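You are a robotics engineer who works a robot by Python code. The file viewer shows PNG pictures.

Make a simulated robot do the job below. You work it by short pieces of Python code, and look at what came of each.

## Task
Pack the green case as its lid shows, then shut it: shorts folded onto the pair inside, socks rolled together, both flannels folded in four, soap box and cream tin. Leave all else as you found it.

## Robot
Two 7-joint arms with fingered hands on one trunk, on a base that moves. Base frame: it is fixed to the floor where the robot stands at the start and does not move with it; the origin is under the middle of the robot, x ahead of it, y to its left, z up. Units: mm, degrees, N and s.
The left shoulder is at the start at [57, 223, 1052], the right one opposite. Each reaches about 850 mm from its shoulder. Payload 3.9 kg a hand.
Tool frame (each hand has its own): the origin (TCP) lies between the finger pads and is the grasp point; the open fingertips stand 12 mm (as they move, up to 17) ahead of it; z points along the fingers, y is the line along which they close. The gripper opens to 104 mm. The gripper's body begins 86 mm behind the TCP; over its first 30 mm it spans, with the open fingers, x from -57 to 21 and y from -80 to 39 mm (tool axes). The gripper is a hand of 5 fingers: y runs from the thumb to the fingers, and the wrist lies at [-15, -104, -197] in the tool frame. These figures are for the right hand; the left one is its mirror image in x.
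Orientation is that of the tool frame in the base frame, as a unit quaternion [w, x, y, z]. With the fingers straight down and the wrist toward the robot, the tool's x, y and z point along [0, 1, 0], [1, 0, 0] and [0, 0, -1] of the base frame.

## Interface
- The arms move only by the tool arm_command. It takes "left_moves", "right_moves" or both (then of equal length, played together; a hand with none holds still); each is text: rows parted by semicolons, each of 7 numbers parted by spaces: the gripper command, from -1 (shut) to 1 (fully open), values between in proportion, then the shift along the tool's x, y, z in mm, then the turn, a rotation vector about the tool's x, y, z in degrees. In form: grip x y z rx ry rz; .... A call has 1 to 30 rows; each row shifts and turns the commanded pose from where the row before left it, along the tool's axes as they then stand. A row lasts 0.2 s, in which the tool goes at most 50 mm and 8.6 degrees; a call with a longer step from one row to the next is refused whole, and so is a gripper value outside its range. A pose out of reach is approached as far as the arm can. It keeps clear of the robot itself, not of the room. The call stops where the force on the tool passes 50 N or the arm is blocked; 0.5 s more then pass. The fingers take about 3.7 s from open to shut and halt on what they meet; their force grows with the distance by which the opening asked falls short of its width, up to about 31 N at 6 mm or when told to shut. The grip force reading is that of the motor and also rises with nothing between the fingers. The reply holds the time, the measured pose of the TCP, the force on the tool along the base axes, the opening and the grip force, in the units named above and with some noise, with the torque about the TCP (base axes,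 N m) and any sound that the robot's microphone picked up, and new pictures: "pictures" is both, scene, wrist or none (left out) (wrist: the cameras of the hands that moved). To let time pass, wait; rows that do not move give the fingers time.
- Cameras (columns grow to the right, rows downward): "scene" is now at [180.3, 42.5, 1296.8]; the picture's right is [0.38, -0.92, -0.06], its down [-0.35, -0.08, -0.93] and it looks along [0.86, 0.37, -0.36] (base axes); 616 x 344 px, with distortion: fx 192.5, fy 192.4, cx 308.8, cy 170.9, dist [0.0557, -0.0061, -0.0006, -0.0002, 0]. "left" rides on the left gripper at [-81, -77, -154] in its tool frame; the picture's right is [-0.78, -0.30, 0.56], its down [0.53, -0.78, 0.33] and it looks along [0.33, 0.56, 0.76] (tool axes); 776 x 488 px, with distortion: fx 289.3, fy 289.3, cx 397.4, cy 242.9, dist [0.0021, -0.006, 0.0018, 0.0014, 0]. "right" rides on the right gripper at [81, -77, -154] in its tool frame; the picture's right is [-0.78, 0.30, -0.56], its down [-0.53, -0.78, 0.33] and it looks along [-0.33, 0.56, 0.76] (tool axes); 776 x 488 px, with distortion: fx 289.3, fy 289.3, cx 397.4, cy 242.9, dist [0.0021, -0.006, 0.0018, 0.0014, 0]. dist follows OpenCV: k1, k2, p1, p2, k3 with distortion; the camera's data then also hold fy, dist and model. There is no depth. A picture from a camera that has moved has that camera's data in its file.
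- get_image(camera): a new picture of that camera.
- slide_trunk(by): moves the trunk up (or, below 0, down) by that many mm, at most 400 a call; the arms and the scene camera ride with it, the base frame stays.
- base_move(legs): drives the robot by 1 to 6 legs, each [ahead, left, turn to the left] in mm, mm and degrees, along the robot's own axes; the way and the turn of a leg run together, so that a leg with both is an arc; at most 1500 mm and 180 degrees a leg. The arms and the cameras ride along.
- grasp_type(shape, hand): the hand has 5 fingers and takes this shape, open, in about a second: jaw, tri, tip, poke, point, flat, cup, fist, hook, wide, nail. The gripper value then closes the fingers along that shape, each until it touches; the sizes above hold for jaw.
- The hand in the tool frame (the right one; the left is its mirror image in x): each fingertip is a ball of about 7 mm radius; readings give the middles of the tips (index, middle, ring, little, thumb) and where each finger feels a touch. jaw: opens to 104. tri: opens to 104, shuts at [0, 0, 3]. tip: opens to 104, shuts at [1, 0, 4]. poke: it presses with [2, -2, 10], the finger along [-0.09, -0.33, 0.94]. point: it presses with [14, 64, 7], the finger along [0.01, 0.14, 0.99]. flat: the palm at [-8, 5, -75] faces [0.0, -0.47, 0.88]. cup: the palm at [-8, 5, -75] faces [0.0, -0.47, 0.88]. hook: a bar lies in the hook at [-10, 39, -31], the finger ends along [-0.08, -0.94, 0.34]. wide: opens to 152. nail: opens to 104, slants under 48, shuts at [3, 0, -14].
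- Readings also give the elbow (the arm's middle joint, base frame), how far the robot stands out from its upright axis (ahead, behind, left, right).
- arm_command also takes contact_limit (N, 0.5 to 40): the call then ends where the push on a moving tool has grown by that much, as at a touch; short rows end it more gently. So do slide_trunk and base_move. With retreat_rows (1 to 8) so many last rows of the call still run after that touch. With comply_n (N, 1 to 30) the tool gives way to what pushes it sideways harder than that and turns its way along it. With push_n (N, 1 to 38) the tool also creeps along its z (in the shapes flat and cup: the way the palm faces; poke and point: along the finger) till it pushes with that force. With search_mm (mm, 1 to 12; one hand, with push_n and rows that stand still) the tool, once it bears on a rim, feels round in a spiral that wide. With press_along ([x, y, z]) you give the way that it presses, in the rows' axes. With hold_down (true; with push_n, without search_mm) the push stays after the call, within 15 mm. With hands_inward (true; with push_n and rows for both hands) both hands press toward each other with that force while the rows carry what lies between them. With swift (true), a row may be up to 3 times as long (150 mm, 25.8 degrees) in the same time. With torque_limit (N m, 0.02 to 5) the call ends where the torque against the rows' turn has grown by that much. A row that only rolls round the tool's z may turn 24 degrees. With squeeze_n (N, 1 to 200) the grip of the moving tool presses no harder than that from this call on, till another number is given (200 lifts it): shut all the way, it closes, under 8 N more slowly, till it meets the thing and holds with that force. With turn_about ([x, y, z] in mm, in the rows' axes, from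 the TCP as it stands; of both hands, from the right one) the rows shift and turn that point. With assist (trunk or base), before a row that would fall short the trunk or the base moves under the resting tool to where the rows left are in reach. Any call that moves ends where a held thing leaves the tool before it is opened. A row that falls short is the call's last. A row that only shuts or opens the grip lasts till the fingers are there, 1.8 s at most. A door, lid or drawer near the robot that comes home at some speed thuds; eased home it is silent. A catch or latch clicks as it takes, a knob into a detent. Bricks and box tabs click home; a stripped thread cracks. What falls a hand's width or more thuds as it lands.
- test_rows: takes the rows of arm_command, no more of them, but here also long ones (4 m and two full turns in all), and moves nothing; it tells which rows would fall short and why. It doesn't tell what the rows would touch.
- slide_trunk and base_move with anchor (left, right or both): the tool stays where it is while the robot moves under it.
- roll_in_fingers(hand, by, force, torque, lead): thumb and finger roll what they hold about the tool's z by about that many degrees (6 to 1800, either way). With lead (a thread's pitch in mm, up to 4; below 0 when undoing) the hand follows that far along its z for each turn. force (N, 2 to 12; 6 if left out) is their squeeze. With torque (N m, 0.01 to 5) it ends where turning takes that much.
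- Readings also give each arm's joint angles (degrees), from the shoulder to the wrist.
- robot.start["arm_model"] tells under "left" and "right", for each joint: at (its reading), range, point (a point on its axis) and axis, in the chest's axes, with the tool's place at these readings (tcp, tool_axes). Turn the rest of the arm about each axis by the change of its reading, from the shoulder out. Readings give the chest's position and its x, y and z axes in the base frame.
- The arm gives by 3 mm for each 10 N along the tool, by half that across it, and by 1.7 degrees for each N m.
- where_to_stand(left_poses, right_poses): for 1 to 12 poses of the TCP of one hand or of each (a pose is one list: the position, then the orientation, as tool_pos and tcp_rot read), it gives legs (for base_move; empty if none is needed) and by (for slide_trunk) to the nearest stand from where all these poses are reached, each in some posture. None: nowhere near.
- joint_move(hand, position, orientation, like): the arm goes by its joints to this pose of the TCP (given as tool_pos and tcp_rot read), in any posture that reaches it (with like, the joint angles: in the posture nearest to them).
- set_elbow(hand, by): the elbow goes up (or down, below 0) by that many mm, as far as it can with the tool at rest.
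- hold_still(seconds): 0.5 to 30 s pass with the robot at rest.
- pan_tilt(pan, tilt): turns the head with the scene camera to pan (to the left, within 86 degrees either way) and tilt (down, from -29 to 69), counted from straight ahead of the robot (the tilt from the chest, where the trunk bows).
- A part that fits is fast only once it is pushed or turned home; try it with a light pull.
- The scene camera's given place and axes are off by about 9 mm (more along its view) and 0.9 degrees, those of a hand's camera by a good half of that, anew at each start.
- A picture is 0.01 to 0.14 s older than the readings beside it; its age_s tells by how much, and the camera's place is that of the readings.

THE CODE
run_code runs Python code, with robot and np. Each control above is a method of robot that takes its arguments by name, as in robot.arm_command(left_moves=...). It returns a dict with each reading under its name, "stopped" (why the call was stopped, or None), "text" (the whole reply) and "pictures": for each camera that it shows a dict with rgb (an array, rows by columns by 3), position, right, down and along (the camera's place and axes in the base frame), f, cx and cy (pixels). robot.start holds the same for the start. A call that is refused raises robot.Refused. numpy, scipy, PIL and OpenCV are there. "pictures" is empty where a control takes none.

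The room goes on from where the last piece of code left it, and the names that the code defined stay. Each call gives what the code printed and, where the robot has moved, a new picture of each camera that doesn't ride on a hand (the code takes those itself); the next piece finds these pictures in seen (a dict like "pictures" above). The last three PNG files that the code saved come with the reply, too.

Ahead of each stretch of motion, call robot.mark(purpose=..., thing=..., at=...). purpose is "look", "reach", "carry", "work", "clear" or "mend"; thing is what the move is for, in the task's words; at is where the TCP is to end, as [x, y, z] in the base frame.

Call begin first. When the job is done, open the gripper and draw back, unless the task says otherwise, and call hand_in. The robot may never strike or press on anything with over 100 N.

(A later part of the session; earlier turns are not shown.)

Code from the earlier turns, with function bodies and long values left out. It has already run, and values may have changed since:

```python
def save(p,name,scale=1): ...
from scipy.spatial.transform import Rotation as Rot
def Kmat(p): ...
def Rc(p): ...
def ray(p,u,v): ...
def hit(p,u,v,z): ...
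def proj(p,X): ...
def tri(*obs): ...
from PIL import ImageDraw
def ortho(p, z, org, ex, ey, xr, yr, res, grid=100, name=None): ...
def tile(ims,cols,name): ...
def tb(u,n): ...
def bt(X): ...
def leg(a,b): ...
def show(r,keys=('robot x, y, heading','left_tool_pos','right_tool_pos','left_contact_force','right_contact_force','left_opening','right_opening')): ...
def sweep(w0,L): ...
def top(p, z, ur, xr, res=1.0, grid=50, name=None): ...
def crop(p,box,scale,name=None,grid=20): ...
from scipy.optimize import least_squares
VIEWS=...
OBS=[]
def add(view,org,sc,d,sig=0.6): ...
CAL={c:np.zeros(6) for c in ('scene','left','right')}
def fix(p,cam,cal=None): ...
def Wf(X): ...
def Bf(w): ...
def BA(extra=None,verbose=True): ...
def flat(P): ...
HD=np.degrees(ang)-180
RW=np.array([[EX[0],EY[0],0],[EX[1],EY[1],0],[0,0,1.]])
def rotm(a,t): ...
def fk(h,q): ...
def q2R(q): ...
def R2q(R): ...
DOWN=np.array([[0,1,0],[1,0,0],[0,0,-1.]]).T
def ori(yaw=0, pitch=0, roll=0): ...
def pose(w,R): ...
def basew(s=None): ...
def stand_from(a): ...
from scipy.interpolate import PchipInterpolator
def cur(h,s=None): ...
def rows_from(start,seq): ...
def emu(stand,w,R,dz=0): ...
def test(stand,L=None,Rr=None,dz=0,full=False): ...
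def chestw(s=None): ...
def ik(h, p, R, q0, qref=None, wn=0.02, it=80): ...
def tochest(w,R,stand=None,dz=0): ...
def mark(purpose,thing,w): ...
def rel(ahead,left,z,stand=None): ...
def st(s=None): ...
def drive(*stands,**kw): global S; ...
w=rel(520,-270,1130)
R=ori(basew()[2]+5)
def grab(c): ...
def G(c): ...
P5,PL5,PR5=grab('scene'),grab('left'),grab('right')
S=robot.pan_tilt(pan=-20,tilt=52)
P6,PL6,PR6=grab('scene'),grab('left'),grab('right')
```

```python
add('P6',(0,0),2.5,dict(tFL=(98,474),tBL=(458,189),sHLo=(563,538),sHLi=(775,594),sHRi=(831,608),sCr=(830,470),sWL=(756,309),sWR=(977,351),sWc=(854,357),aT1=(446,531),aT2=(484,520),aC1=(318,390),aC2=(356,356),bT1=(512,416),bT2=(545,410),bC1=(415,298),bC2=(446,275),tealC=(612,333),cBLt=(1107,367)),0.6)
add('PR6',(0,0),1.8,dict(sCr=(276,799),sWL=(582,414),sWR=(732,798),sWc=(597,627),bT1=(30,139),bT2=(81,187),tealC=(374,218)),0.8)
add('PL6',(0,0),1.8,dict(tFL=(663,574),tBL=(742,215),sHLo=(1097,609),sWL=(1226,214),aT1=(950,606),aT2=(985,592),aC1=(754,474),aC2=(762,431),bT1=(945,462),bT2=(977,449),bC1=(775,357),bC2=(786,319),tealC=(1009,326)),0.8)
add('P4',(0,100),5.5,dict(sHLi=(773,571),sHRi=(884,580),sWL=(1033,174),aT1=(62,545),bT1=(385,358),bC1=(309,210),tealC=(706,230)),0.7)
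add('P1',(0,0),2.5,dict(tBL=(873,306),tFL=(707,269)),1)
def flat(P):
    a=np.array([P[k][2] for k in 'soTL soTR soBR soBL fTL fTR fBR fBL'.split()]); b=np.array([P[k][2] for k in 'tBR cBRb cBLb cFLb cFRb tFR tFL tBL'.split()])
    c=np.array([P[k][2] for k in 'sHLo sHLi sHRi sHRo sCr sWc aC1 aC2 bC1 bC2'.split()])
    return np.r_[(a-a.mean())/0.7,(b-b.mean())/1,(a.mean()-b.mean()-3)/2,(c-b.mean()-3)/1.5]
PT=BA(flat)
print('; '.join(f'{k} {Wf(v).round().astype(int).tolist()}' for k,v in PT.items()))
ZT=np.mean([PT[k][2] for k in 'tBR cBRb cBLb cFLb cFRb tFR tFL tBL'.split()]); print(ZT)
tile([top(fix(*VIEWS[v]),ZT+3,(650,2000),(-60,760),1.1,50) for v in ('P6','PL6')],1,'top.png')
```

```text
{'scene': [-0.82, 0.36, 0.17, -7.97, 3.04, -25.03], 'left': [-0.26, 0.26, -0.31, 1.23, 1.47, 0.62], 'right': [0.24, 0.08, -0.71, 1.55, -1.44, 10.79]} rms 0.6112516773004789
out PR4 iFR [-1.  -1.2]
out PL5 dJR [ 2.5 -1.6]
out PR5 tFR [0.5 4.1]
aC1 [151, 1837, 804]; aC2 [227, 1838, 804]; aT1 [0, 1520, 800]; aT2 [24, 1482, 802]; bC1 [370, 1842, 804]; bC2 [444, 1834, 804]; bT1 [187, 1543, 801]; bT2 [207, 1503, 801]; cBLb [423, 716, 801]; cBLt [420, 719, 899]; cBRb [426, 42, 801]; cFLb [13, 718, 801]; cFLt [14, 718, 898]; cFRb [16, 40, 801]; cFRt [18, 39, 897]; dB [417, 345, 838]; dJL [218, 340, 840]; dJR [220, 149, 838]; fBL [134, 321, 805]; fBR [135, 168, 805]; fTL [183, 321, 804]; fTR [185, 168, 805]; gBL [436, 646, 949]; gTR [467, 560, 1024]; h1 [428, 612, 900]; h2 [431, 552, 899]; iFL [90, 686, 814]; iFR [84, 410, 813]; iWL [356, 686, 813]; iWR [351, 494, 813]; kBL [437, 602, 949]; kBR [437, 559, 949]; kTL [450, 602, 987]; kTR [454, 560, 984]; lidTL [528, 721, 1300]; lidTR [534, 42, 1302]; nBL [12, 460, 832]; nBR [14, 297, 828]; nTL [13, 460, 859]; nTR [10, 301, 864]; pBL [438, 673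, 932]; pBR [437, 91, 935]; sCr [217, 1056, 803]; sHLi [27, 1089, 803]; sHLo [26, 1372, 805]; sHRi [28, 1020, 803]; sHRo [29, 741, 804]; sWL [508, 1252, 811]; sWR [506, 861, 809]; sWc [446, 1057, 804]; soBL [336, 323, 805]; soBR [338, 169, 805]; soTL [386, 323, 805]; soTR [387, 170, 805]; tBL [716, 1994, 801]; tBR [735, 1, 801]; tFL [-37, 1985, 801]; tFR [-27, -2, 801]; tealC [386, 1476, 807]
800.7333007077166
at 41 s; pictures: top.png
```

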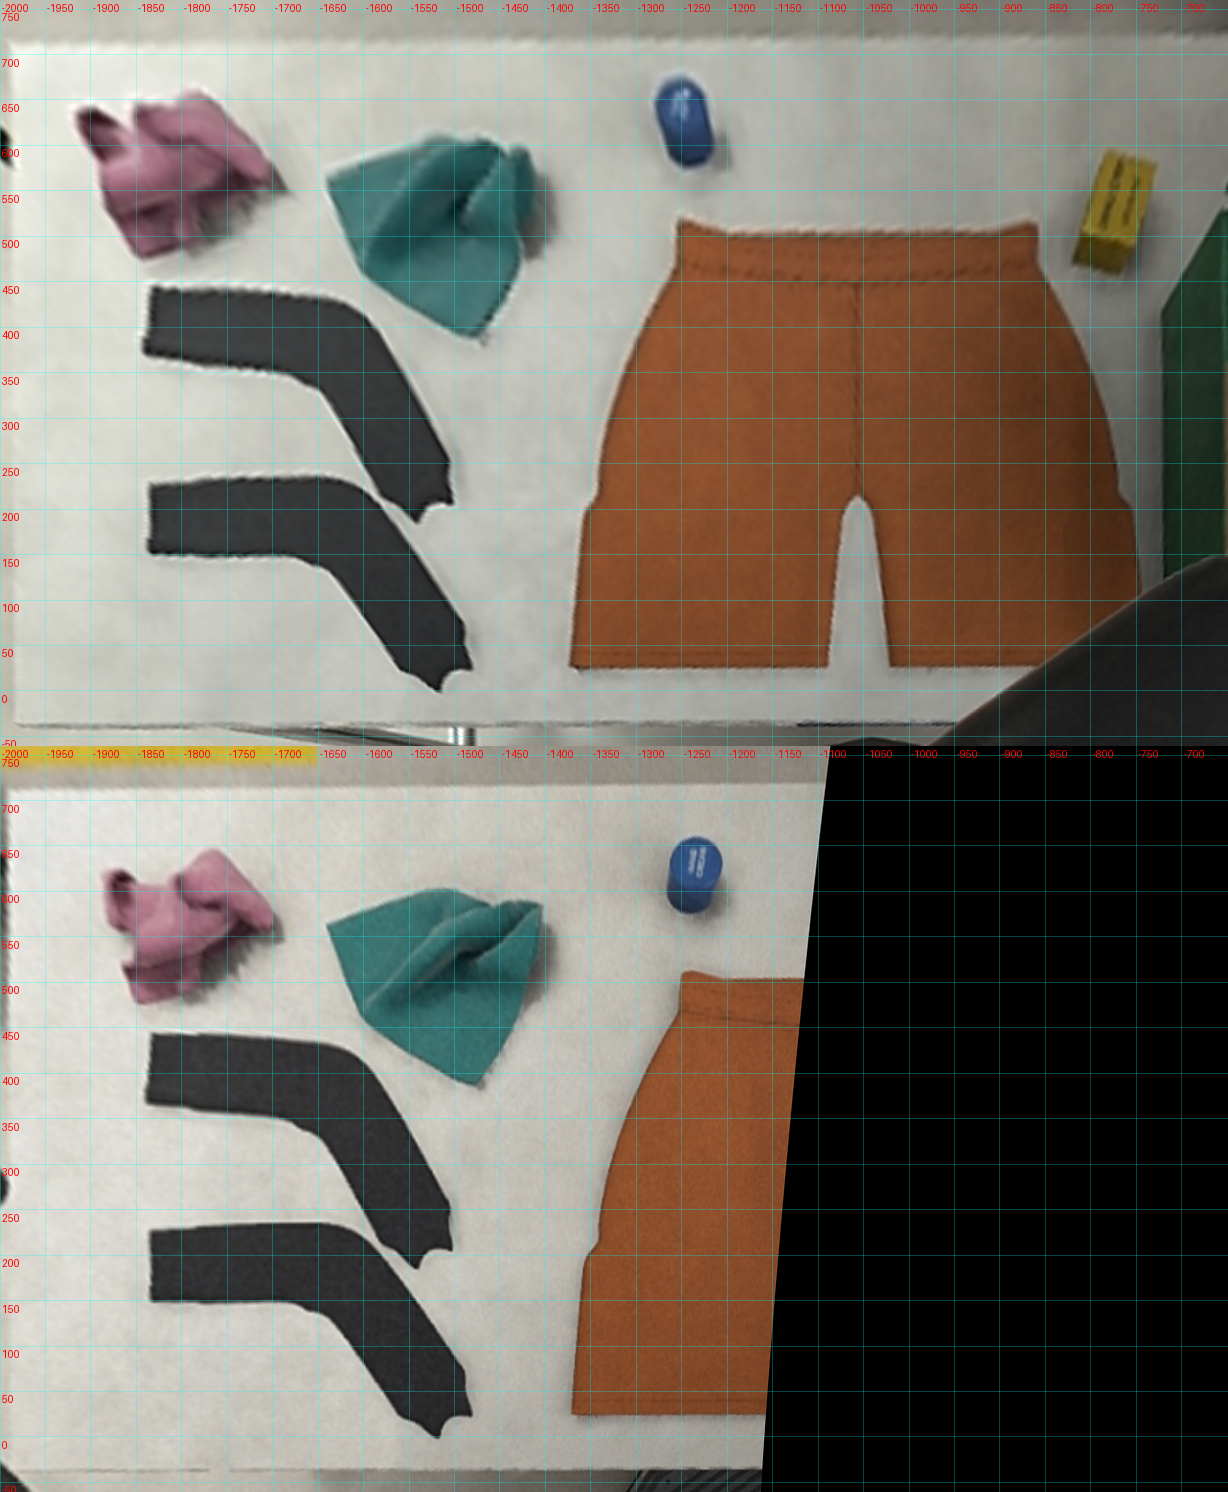

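```python
from scipy.interpolate import CubicSpline
def ypr(R): return Rot.from_matrix(R@DOWN.T).as_euler('ZYX',degrees=True)*[1,-1,1]
def gv(op): return float(np.clip(op/52.-1,-1,1))
GRIP={'left':1.0,'right':1.0}
def state6(h):
    p,R=cur(h); return np.r_[p,ypr(R)]
def curve(start,keys):
    # keys: [x,y,z,yaw,pitch,roll] ; returns f(s), s in 0..1, and the knots
    K=np.array([start]+[list(k[:6]) for k in keys],float); return K
def plan(keys,vmax=46,wmax=8.0,nmin=2,ease=0.25,starts=None):
    # keys: {hand:[[x,y,z,yaw,pitch,roll,(opening)],...]} same number of keys for both hands
    Ks={h:curve(starts[h] if starts else state6(h),k) for h,k in keys.items()}
    for K in Ks.values(): K[0,3]+=360*np.round((K[1,3]-K[0,3])/360)
    seg=np.max([np.maximum(np.linalg.norm(np.diff(K[:,:3],axis=0),axis=1)/vmax,np.linalg.norm(np.diff(K[:,3:],axis=0),axis=1)/wmax) for K in Ks.values()],axis=0)+1e-3
    t=np.r_[0,np.cumsum(seg)]; T=t[-1]; F={h:PchipInterpolator(t,K,axis=0) for h,K in Ks.items()}
    tt=np.linspace(0,T,400); c=0
    for h in F:
        V=F[h](tt); c=np.maximum(c,np.maximum(np.linalg.norm(np.diff(V[:,:3],axis=0),axis=1)/vmax,np.linalg.norm(np.diff(V[:,3:],axis=0),axis=1)/wmax))
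    c=np.r_[0,np.cumsum(c+1e-9)]
    n=max(nmin,int(np.ceil(c[-1])))
    while True:
        k=np.arange(n)+.5; ramp=max(min(ease*n,2.5),1e-3); v=np.minimum(1,np.minimum(k,n-k)/ramp); s=np.interp(np.cumsum(v)/v.sum()*c[-1],c,tt)
        if v.max()/v.sum()*c[-1]<=1.0: break
        n+=1
    out={}
    for h in F:
        V=F[h](s); g=GRIP[h]; gs=[]
        for k in keys[h]:
            if len(k)>6 and k[6] is not None: g=gv(k[6])
            gs.append(g)
        out[h]=[(V[i,:3],ori(*V[i,3:]),gs[min(np.searchsorted(t,s[i]-1e-6)-1,len(gs)-1) if s[i]>1e-6 else 0]) for i in range(n)]
    return out
def run(seq,check=True,**kw):
    global S
    n=len(next(iter(seq.values()))); m=int(np.ceil(n/30)); step=int(np.ceil(n/m))
    for a in range(0,n,step):
        mv={}
        for h in seq:
            p0=cur(h); mv[h+'_moves']=rows_from(p0,seq[h][a:a+step])
        if check:
            t=robot.test_rows(**mv)['text']
            if 'fall short' in t: print('NOT RUN:',t); return False
        S=robot.arm_command(**mv,**kw)
        for h in seq: GRIP[h]=seq[h][min(a+step,n)-1][2]
        if S['stopped']: print('STOPPED',S['stopped']); return False
    return True
def go(left=None,right=None,vmax=46,wmax=8.0,nmin=2,ease=.25,**kw):
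    keys={h:k for h,k in (('left',left),('right',right)) if k is not None}
    return run(plan(keys,vmax,wmax,nmin,ease),**kw)
def T6(stand,left=None,right=None,full=False):
    f=lambda K:[(k[:3],ori(*k[3:6])) for k in K] if K else None
    return test(stand if stand is not None else basew(),f(left),f(right),0,full)
L=[[48,1360,1000,-60,0,0],[48,1348,812,-80,0,0],[48,1310,950,-80,0,0],[48,1220,1020,-85,0,0]]
Rr=[[470,1215,950,70,0,0],[482,1230,812,75,0,0],[482,1210,900,78,0,8],[482,1160,950,82,0,15]]
print(T6(None,L,Rr,True))
for s_ in ([-217,700,35],[-217,650,35],[-217,600,35],[-230,680,25],[-240,660,30]):
    print(s_,T6(s_,[[48,1220-1025+s_[1],1020,-85,0,0],[48,820,900,-90,0,0],[48,778,828,-90,0,0]],[[482,1160-1025+s_[1],950,82,0,15],[482,900,860,90,0,25],[482,890,828,90,0,25]],True))
```

```text
right hand would fall short: row 4 (row 4: joint 4 at its end (1 is at the shoulder); short by 35.0 mm and 4.0 degrees; the last pose is in reach with the trunk moved by -50.0 mm; with assist the robot looks for a place from which
[-217, 700, 35] right hand would fall short: row 1, 2, 3 (row 1: the arm is stretched; short by 5.0 mm and 1.0 degrees; the last pose is in reach with the trunk moved by -200.0 mm; with assist the robot looks for a place from which the rows are i
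[-217, 650, 35] right hand would fall short: row 1, 2, 3 (row 1: the arm is stretched; short by 5.0 mm and 1.0 degrees; the last pose is in reach with the trunk moved by -250.0 mm; with assist the robot looks for a place from which the rows are i
[-217, 600, 35] right hand would fall short: row 1, 2, 3 (row 1: the arm is stretched; short by 5.0 mm and 1.0 degrees; no clear posture reaches the last pose from here; it does with the base 100.0 mm ahead and 0.0 to the left and the trunk moved
[-230, 680, 25] right hand would fall short: row 1, 2, 3 (row 1: the arm is stretched; short by 48.0 mm and 9.0 degrees; no clear posture reaches the last pose from here; it does with the base 100.0 mm ahead and 0.0 to the left and the trunk move
[-240, 660, 30] right hand would fall short: row 1, 2, 3 (row 1: the arm is stretched; short by 38.0 mm and 8.0 degrees; no clear posture reaches the last pose from here; it does with the base 100.0 mm ahead and 0.0 to the left and the trunk move
at 41 s; pictures: scene
```

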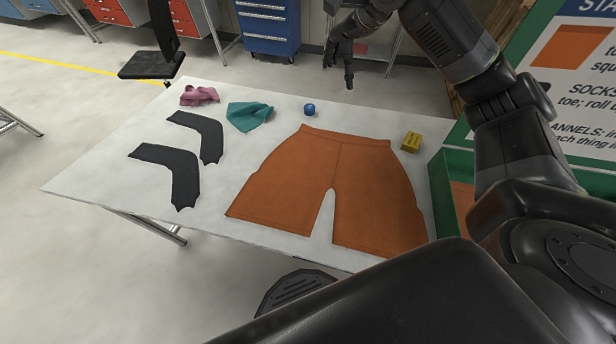

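```python
Rr=[[470,1215,950,70,0,0],[482,1230,812,75,0,0],[482,1210,900,78,0,-8],[482,1160,950,82,0,-15]]
print(T6(None,L,Rr,True))
for s_ in ([-217,700,35],[-217,650,35],[-217,600,35],[-230,680,25],[-240,660,30]):
    print(s_,T6(s_,[[48,1220-1025+s_[1],1020,-85,0,0],[48,820,900,-90,0,0],[48,778,828,-90,0,0]],[[482,1160-1025+s_[1],950,82,0,-15],[482,900,860,90,0,-25],[482,890,828,90,0,-25]],True))
def armpts(h,k,stand=None,q0=None):
    p,R=tochest(k[:3],ori(*k[3:6]),stand); q0=q0 if q0 is not None else S[h+'_joint angles']
    q,e,pts=ik(h,p,R,q0,q0); c,C=chestw(); W=pts@C.T+c
    if stand is not None:
        b=basew(); a=Rot.from_euler('z',stand[2]-b[2],degrees=True).as_matrix(); W=(W-[b[0],b[1],0])@a.T+[stand[0],stand[1],0]
    return q.round(),round(e,1),W[[3,5,6]].round()
print(armpts('right',[482,890,828,90,0,-25],[-217,680,35]))
print(armpts('left',[48,778,828,-90,0,0],[-217,680,35],[60,40,-60,100,60,-60,-20]))
```

```text
every row is in reach
[-217, 700, 35] every row is in reach
[-217, 650, 35] every row is in reach
[-217, 600, 35] every row is in reach
[-230, 680, 25] right hand would fall short: row 3 (row 3: the arm is stretched; short by 9.0 mm and 0.0 degrees; the last pose is in reach with the trunk moved by -100.0 mm; with assist the robot looks for a place from which the rows are in reac
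[-240, 660, 30] every row is in reach
(array([ 62.,  26., -61.,  51.,  68., -41., -48.]), np.float64(0.0), array([[ 221.,  553., 1052.],
       [ 412.,  786., 1013.],
       [ 431.,  819.,  973.]]))
(array([ 52.,  17., -76., 103.,  80., -73., -48.]), np.float64(0.0), array([[-166., 1079.,  993.],
       [  63.,  883., 1025.],
       [  63.,  849.,  981.]]))
at 41 s; pictures: scene
```

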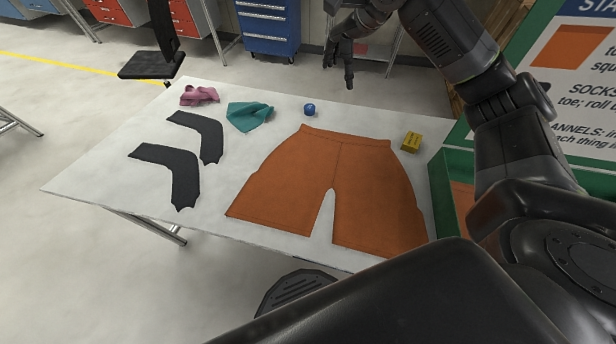

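```python
mark('reach','shorts',[48,1348,816])
ok=go(left=[[40,1380,1080,-35,0,0,36],[48,1348,850,-80,0,0,36]],right=[[450,1200,980,62,0,0,36],[482,1230,850,75,0,0,36]])
st(); print(S['left_fingertips'],S['right_fingertips'])
def tips(h,s=None):
    s=s or S; p,R=cur(h,s); return p+np.array(s[h+'_fingertips'])@R.T
def annot(p,pts,scale=1.8,col=(0,255,0),box=None):
    im=crop(p,box or (0,0,p['rgb'].shape[1],p['rgb'].shape[0]),scale,grid=0); d=ImageDraw.Draw(im); o=box[:2] if box else (0,0)
    for w in pts:
        u,v=(proj(p,Bf(w))[0]-o+.5)*scale; d.ellipse([u-3,v-3,u+3,v+3],outline=col)
    return im
def handview(h,z=None,name=None,scale=1.8,box=None):
    p=G(h); t=tips(h); z=ZT+2 if z is None else z
    im=annot(p,list(t)+[[a[0],a[1],z] for a in t[[0,1,2,4]]],scale,box=box); im.save(name or h[0]+'.png'); return p
pl=handview('left');pr=handview('right')
```

```text
t 45.2 stopped: None base [-217.4 1025.1   35.2] chest [-232.1 1013.4 1191.9] trunk [-307.0, 84.0]
  left [  46.  1347.5  851.1] ypr [-80.2   0.1  -0.1] F [ 0.1 -0.2  0.3] open 36.7 gf 0.1 q [64, 41, -76, 94, 104, -72, -71] elb [-254. 1515. 1075.]
  right [ 481.5 1229.8  850.3] ypr [74.7 -0.  -0.3] F [-0.1 -0.5  0.4] open 36.2 gf 0.0 q [69, 19, -50, 28, 77, -57, -45] elb [ 221.  948. 1084.]
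  + left joints allow a turn about the tool's z of : [130.0, -150.0]
  + right joints allow a turn about the tool's z of : [100.0, 0.0]
[[-5.9, 24.9, 4.6], [11.0, 25.5, 3.8], [27.2, 25.9, 0.0], [43.2, 27.9, -11.9], [0.0, -26.3, 2.7]] [[6.4, 24.7, 4.9], [-10.8, 25.0, 4.6], [-26.6, 26.3, 0.2], [-42.9, 28.4, -12.0], [-0.3, -25.6, 3.3]]
at 45 s; pictures: scene, l.png, r.png
```

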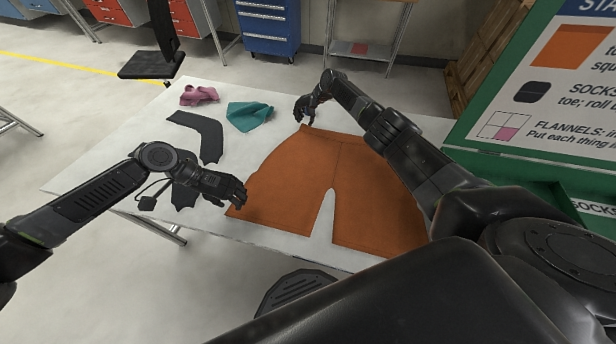

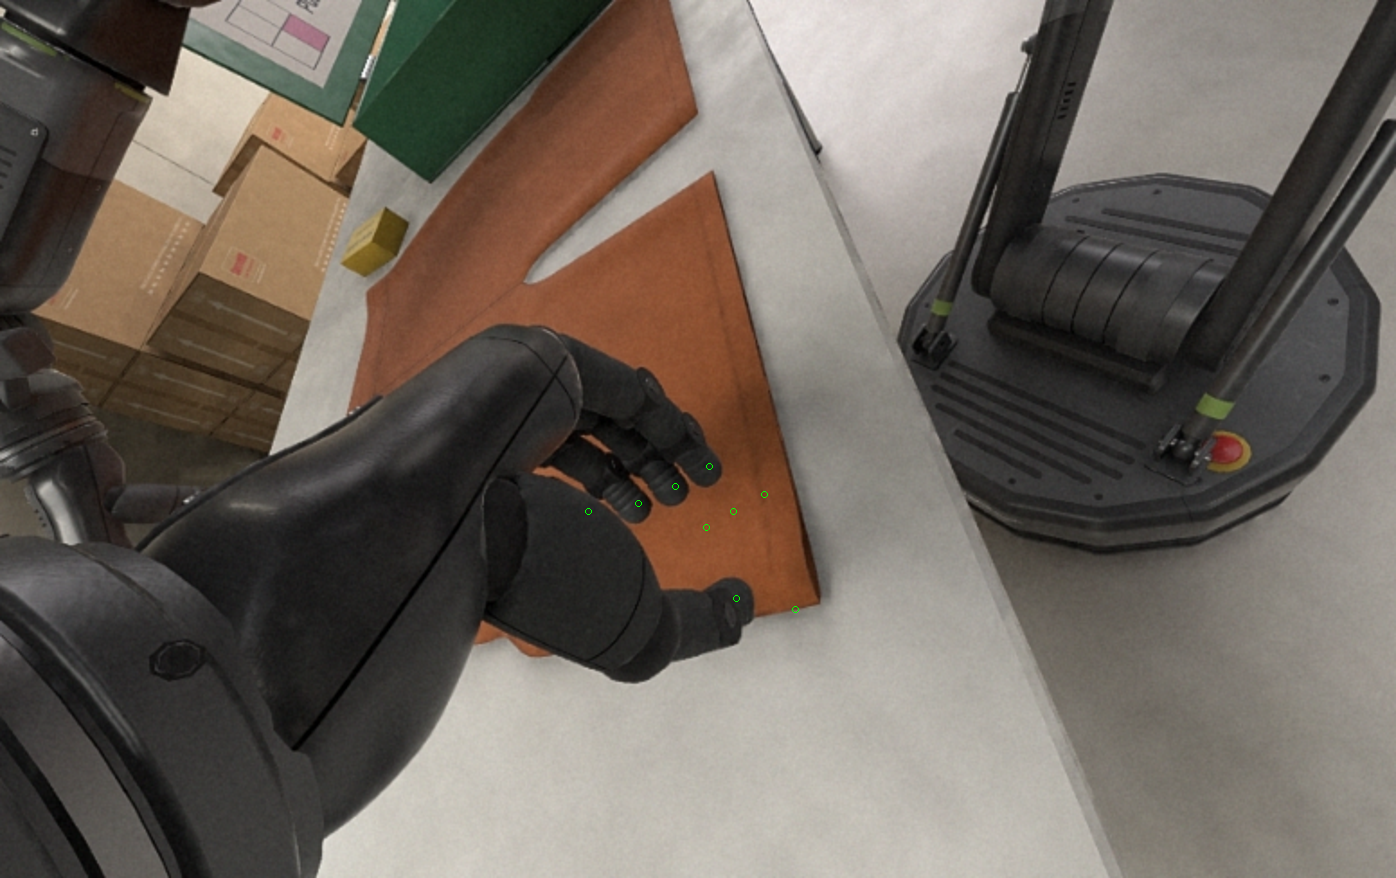

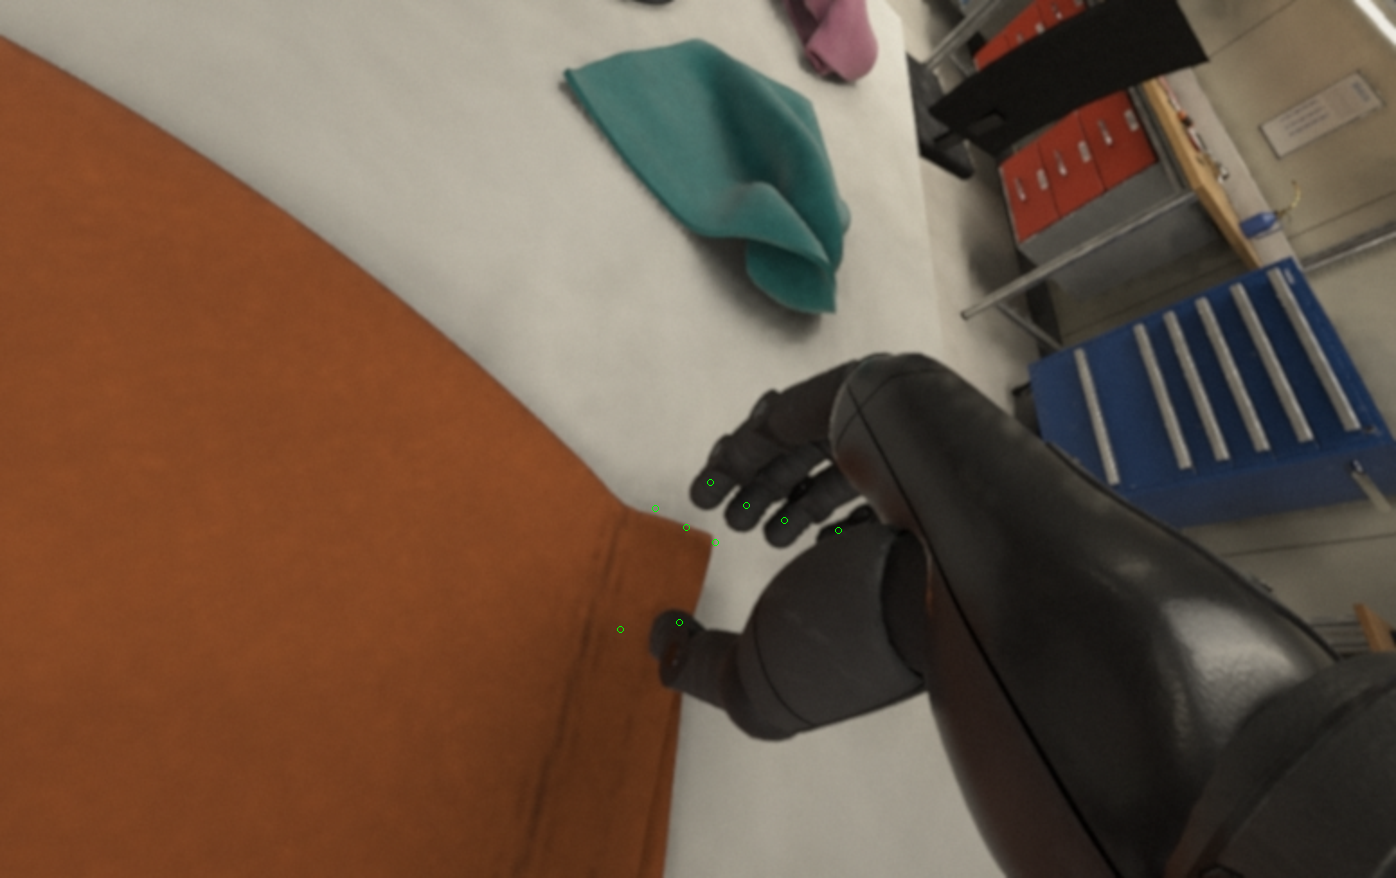

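```python
KNOWN=[]  # (raw picture, cam, base point, u, v)
pl0,pr0=grab('left'),grab('right')
for h,p,uv in (('left',pl0,[(705,469),(671,488),(634,506),None,(731,600)]),('right',pr0,[(707,491),(742,513),(781,530),None,(675,632)])):
    for t,a in zip(tips(h),uv):
        if a: KNOWN.append((p,h,Bf(t),a[0]/1.8-.5,a[1]/1.8-.5))
VIEWS.update(PL7=(pl0,'left'),PR7=(pr0,'right'))
add('PL7',(0,0),1.8,dict(sHLo=(821,603),sHLi=(713,171),sHRi=(697,114),sCr=(525,281),cBLb=(430,183),sWR=(367,293),cBLt=(353,128)),1)
add('PR7',(0,0),1.8,dict(sWL=(713,536),tealC=(566,71)),1.5)
def BA(extra=None,verbose=True):
    names=sorted({o[1] for o in OBS if sum(q[1]==o[1] for q in OBS)>1}); ix={n:i for i,n in enumerate(names)}
    X0=np.array([tri(*[(fix(*VIEWS[o[0]]),o[2],o[3]) for o in OBS if o[1]==n])[0] for n in names])
    by={v:[o for o in OBS if o[0]==v and o[1] in ix] for v in VIEWS}
    def un(x): return {c:x[6*i:6*i+6] for i,c in enumerate(('scene','left','right'))},x[18:].reshape(-1,3)
    def f(x):
        cal,X=un(x); out=[cal['scene']/np.array([.55]*3+[4,4,10]),cal['left']/np.array([.3]*3+[2.5,2.5,5]),cal['right']/np.array([.3]*3+[2.5,2.5,5])]
        for v,os in by.items():
            if not os: continue
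            uv=proj(fix(*VIEWS[v],cal),X[[ix[o[1]] for o in os]]); out.append(((uv-np.array([o[2:4] for o in os]))/np.array([o[4] for o in os])[:,None]).ravel())
        for p,c,P,u,v in KNOWN: out.append((proj(fix(p,c,cal),P)[0]-[u,v])/1.2)
        if extra: out.append(extra({n:X[ix[n]] for n in names}))
        return np.concatenate(out)
    s=least_squares(f,np.r_[CAL['scene'],CAL['left'],CAL['right'],X0.ravel()],loss='soft_l1',x_scale='jac')
    cal,X=un(s.x); CAL.update(cal); PT={n:X[ix[n]] for n in names}
    if verbose: print({k:np.round(v,2).tolist() for k,v in cal.items()},'rms',np.sqrt(np.mean(s.fun**2)))
    return PT
PT=BA(flat); ZT=np.mean([PT[k][2] for k in 'tBR cBRb cBLb cFLb cFRb tFR tFL tBL'.split()]); print(ZT)
print('; '.join(f'{k} {Wf(PT[k]).round().astype(int).tolist()}' for k in 'sHLo sHRo sWL sWR sCr sWc iFL iFR iWL iWR cFLb cBLb'.split()))
def still(hands,n,op=None,**kw):
    global S
    mv={}
    for h in hands:
        if op is not None: GRIP[h]=gv(op)
        mv[h+'_moves']='; '.join([f'{GRIP[h]:.3f} 0 0 0 0 0 0']*n)
    S=robot.arm_command(**mv,**kw); return S
B=('left','right')
go(left=[[48,1347,822,-80,2,0]],right=[[479,1228,824,75,2,0]],vmax=15)
still(B,4,push_n=4); st()
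pl=handview('left');pr=handview('right')
```

```text
{'scene': [-0.87, 0.35, 0.17, -7.16, 1.45, -23.27], 'left': [-0.17, 0.13, -0.34, 3.22, 0.73, 1.59], 'right': [0.12, 0.07, -0.79, 2.94, -4.31, 12.23]} rms 0.6455310769060195
799.1506086645152
sHLo [28, 1373, 804]; sHRo [32, 740, 802]; sWL [511, 1252, 809]; sWR [510, 861, 807]; sCr [219, 1057, 801]; sWc [449, 1058, 802]; iFL [91, 685, 815]; iFR [86, 410, 813]; iWL [358, 685, 812]; iWR [353, 493, 813]; cFLb [16, 718, 799]; cBLb [422, 719, 799]
t 47.2 stopped: None base [-217.4 1025.1   35.2] chest [-232.2 1013.5 1191.9] trunk [-307.0, 84.0]
  left [  48.  1346.5  815.9] ypr [-79.7   2.    0. ] F [ 0.1 -0.2  0.4] open 36.7 gf 0.1 q [60, 40, -76, 89, 104, -70, -76] elb [-254. 1507. 1057.]
  right [ 480.  1228.2  818.2] ypr [75.3  2.1  0.6] F [-0.1 -0.4  0.5] open 36.2 gf 0.1 q [68, 16, -47, 22, 80, -54, -53] elb [ 214.  957. 1075.]
  + left_mean force : [-0.03, -0.1, 0.16]
  + right_mean force : [-0.09, 0.34, 0.54]
  + left joints allow a turn about the tool's z of : [130.0, -210.0]
  + right joints allow a turn about the tool's z of : [100.0, 0.0]
at 47 s; pictures: scene, l.png, r.png
```

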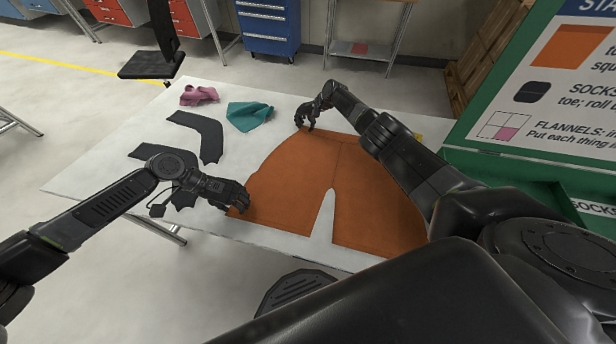

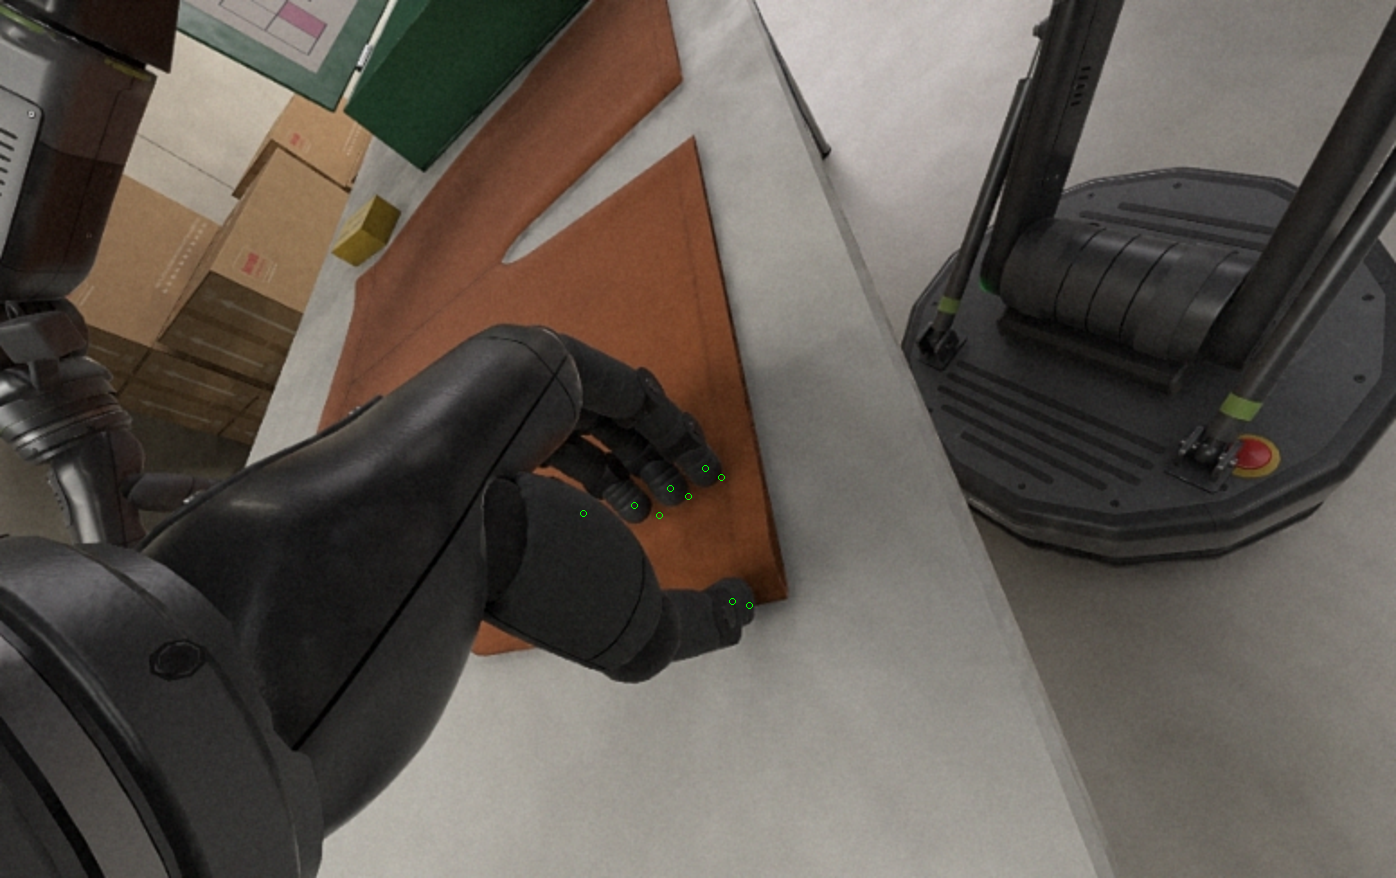

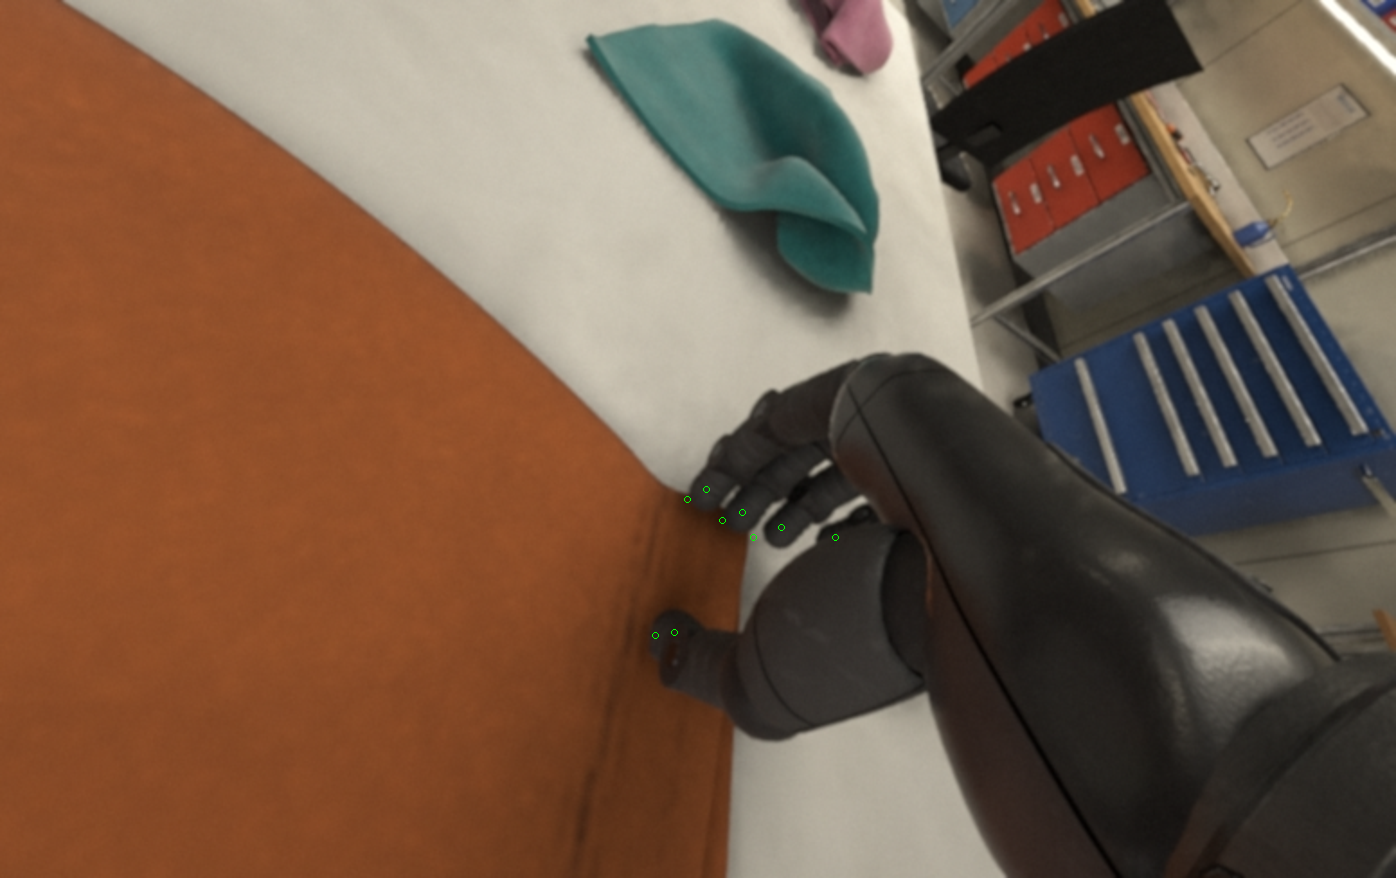

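```python
still(B,9,push_n=4); st()
```

```text
t 49.6 stopped: None base [-217.4 1025.1   35.2] chest [-233.  1012.9 1192. ] trunk [-307.0, 84.0]
  left [  48.6 1346.6  812.9] ypr [-79.7   2.    0.2] F [-0.3 -0.3  4.7] open 36.7 gf 0.0 q [60, 39, -76, 89, 104, -70, -76] elb [-254. 1506. 1055.]
  right [ 479.2 1228.8  815.1] ypr [75.3  2.   0.5] F [ 1.  -0.4  4.1] open 36.7 gf 0.1 q [68, 15, -46, 20, 80, -53, -54] elb [ 213.  963. 1076.]
  + left_mean force : [0.2, 0.08, 3.31]
  + left_touch : [None, None, None, None, [-4.9, -29.1, 11.7]]
  + right_mean force : [-0.58, 0.07, 2.86]
  + left joints allow a turn about the tool's z of : [130.0, -210.0]
  + right joints allow a turn about the tool's z of : [100.0, 0.0]
at 50 s; pictures: scene
```

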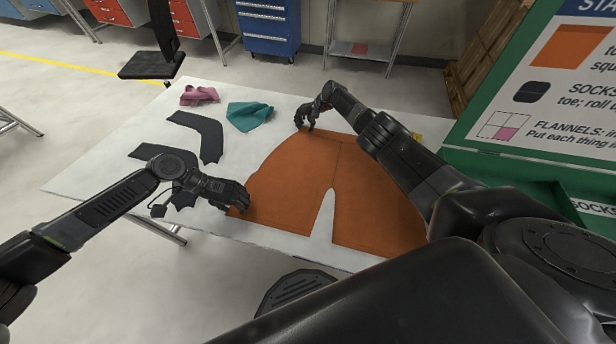

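```python
ZT=800.0
still(B,3,op=0,push_n=4); st()
pl=G('left');pr=G('right')
mark('work','shorts',[48,778,828])
go(left=[[48,1342,880,-80,0,0]],right=[[479,1222,870,76,0,-4]],vmax=20); st()
pl2=G('left');pr2=G('right')
tile([crop(p,(250,150,560,420),2.4,grid=0) for p in (pl,pr,pl2,pr2)],2,'c.png')
```

```text
t 52.7 stopped: None base [-217.4 1025.1   35.2] chest [-232.8 1012.8 1191.9] trunk [-307.0, 84.0]
  left [  49.5 1346.1  814.7] ypr [-79.7   2.    0.2] F [ 2.1 -1.4  3.3] open 0.0 gf 31.4 q [60, 39, -76, 89, 104, -70, -76] elb [-254. 1506. 1055.]
  right [ 479.6 1229.4  815.6] ypr [75.3  2.3  0.5] F [-1.  -0.7  4.4] open 0.0 gf 30.8 q [68, 15, -46, 19, 80, -53, -55] elb [ 212.  964. 1077.]
  + left_mean force : [-1.7, 0.34, 4.3]
  + right_mean force : [0.62, 1.25, 4.23]
  + left joints allow a turn about the tool's z of : [130.0, -210.0]
  + right joints allow a turn about the tool's z of : [100.0, 0.0]
t 54.4 stopped: None base [-217.4 1025.1   35.2] chest [-232.  1013.3 1191.9] trunk [-307.0, 84.0]
  left [  47.4 1342.8  878.2] ypr [-80.1  -0.1   0. ] F [ 1.4 -0.8 -0.2] open 0.0 gf 31.3 q [65, 41, -74, 96, 104, -74, -68] elb [-253. 1517. 1081.]
  right [ 478.1 1221.6  868.7] ypr [76.1 -0.2 -4.3] F [-1.7 -0.1 -0.4] open 0.0 gf 31.0 q [67, 24, -51, 42, 72, -58, -38] elb [ 227.  917. 1076.]
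  + left joints allow a turn about the tool's z of : [130.0, -200.0]
  + right joints allow a turn about the tool's z of : [110.0, -10.0]
at 55 s; pictures: scene, c.png
```

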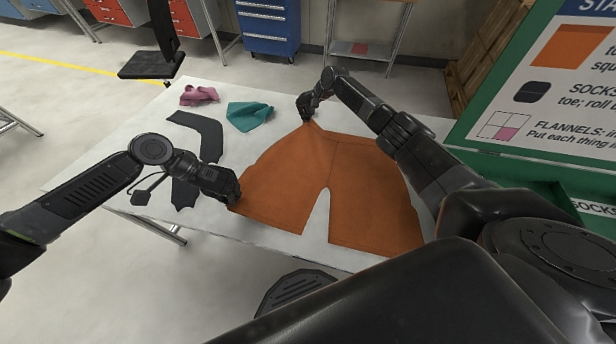

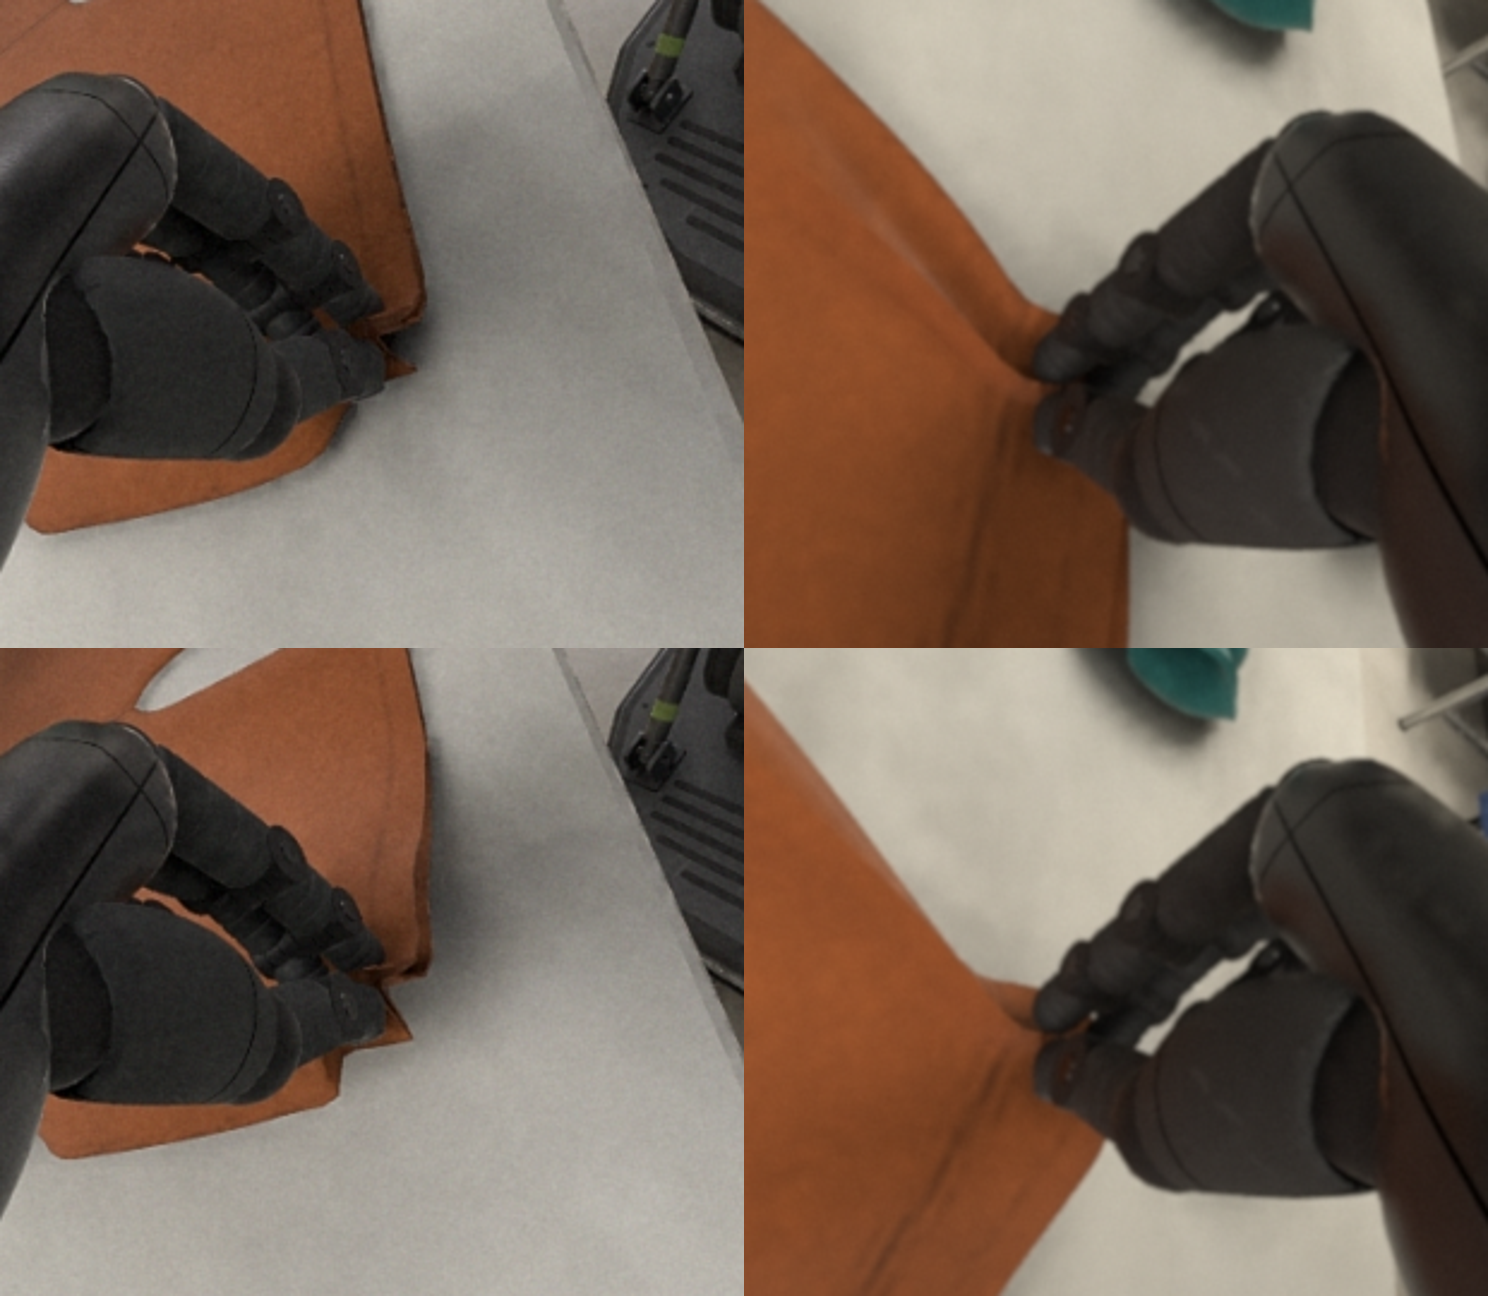

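```python
p=G('scene'); tile([top(p,ZT+3,(650,1500),(-60,620),1.0,50),top(pl2,ZT+3,(650,1500),(-60,620),1.0,50)],2,'top.png')
save(pl2,'l.png',1.8)
```

```text
at 55 s; pictures: top.png, l.png
```

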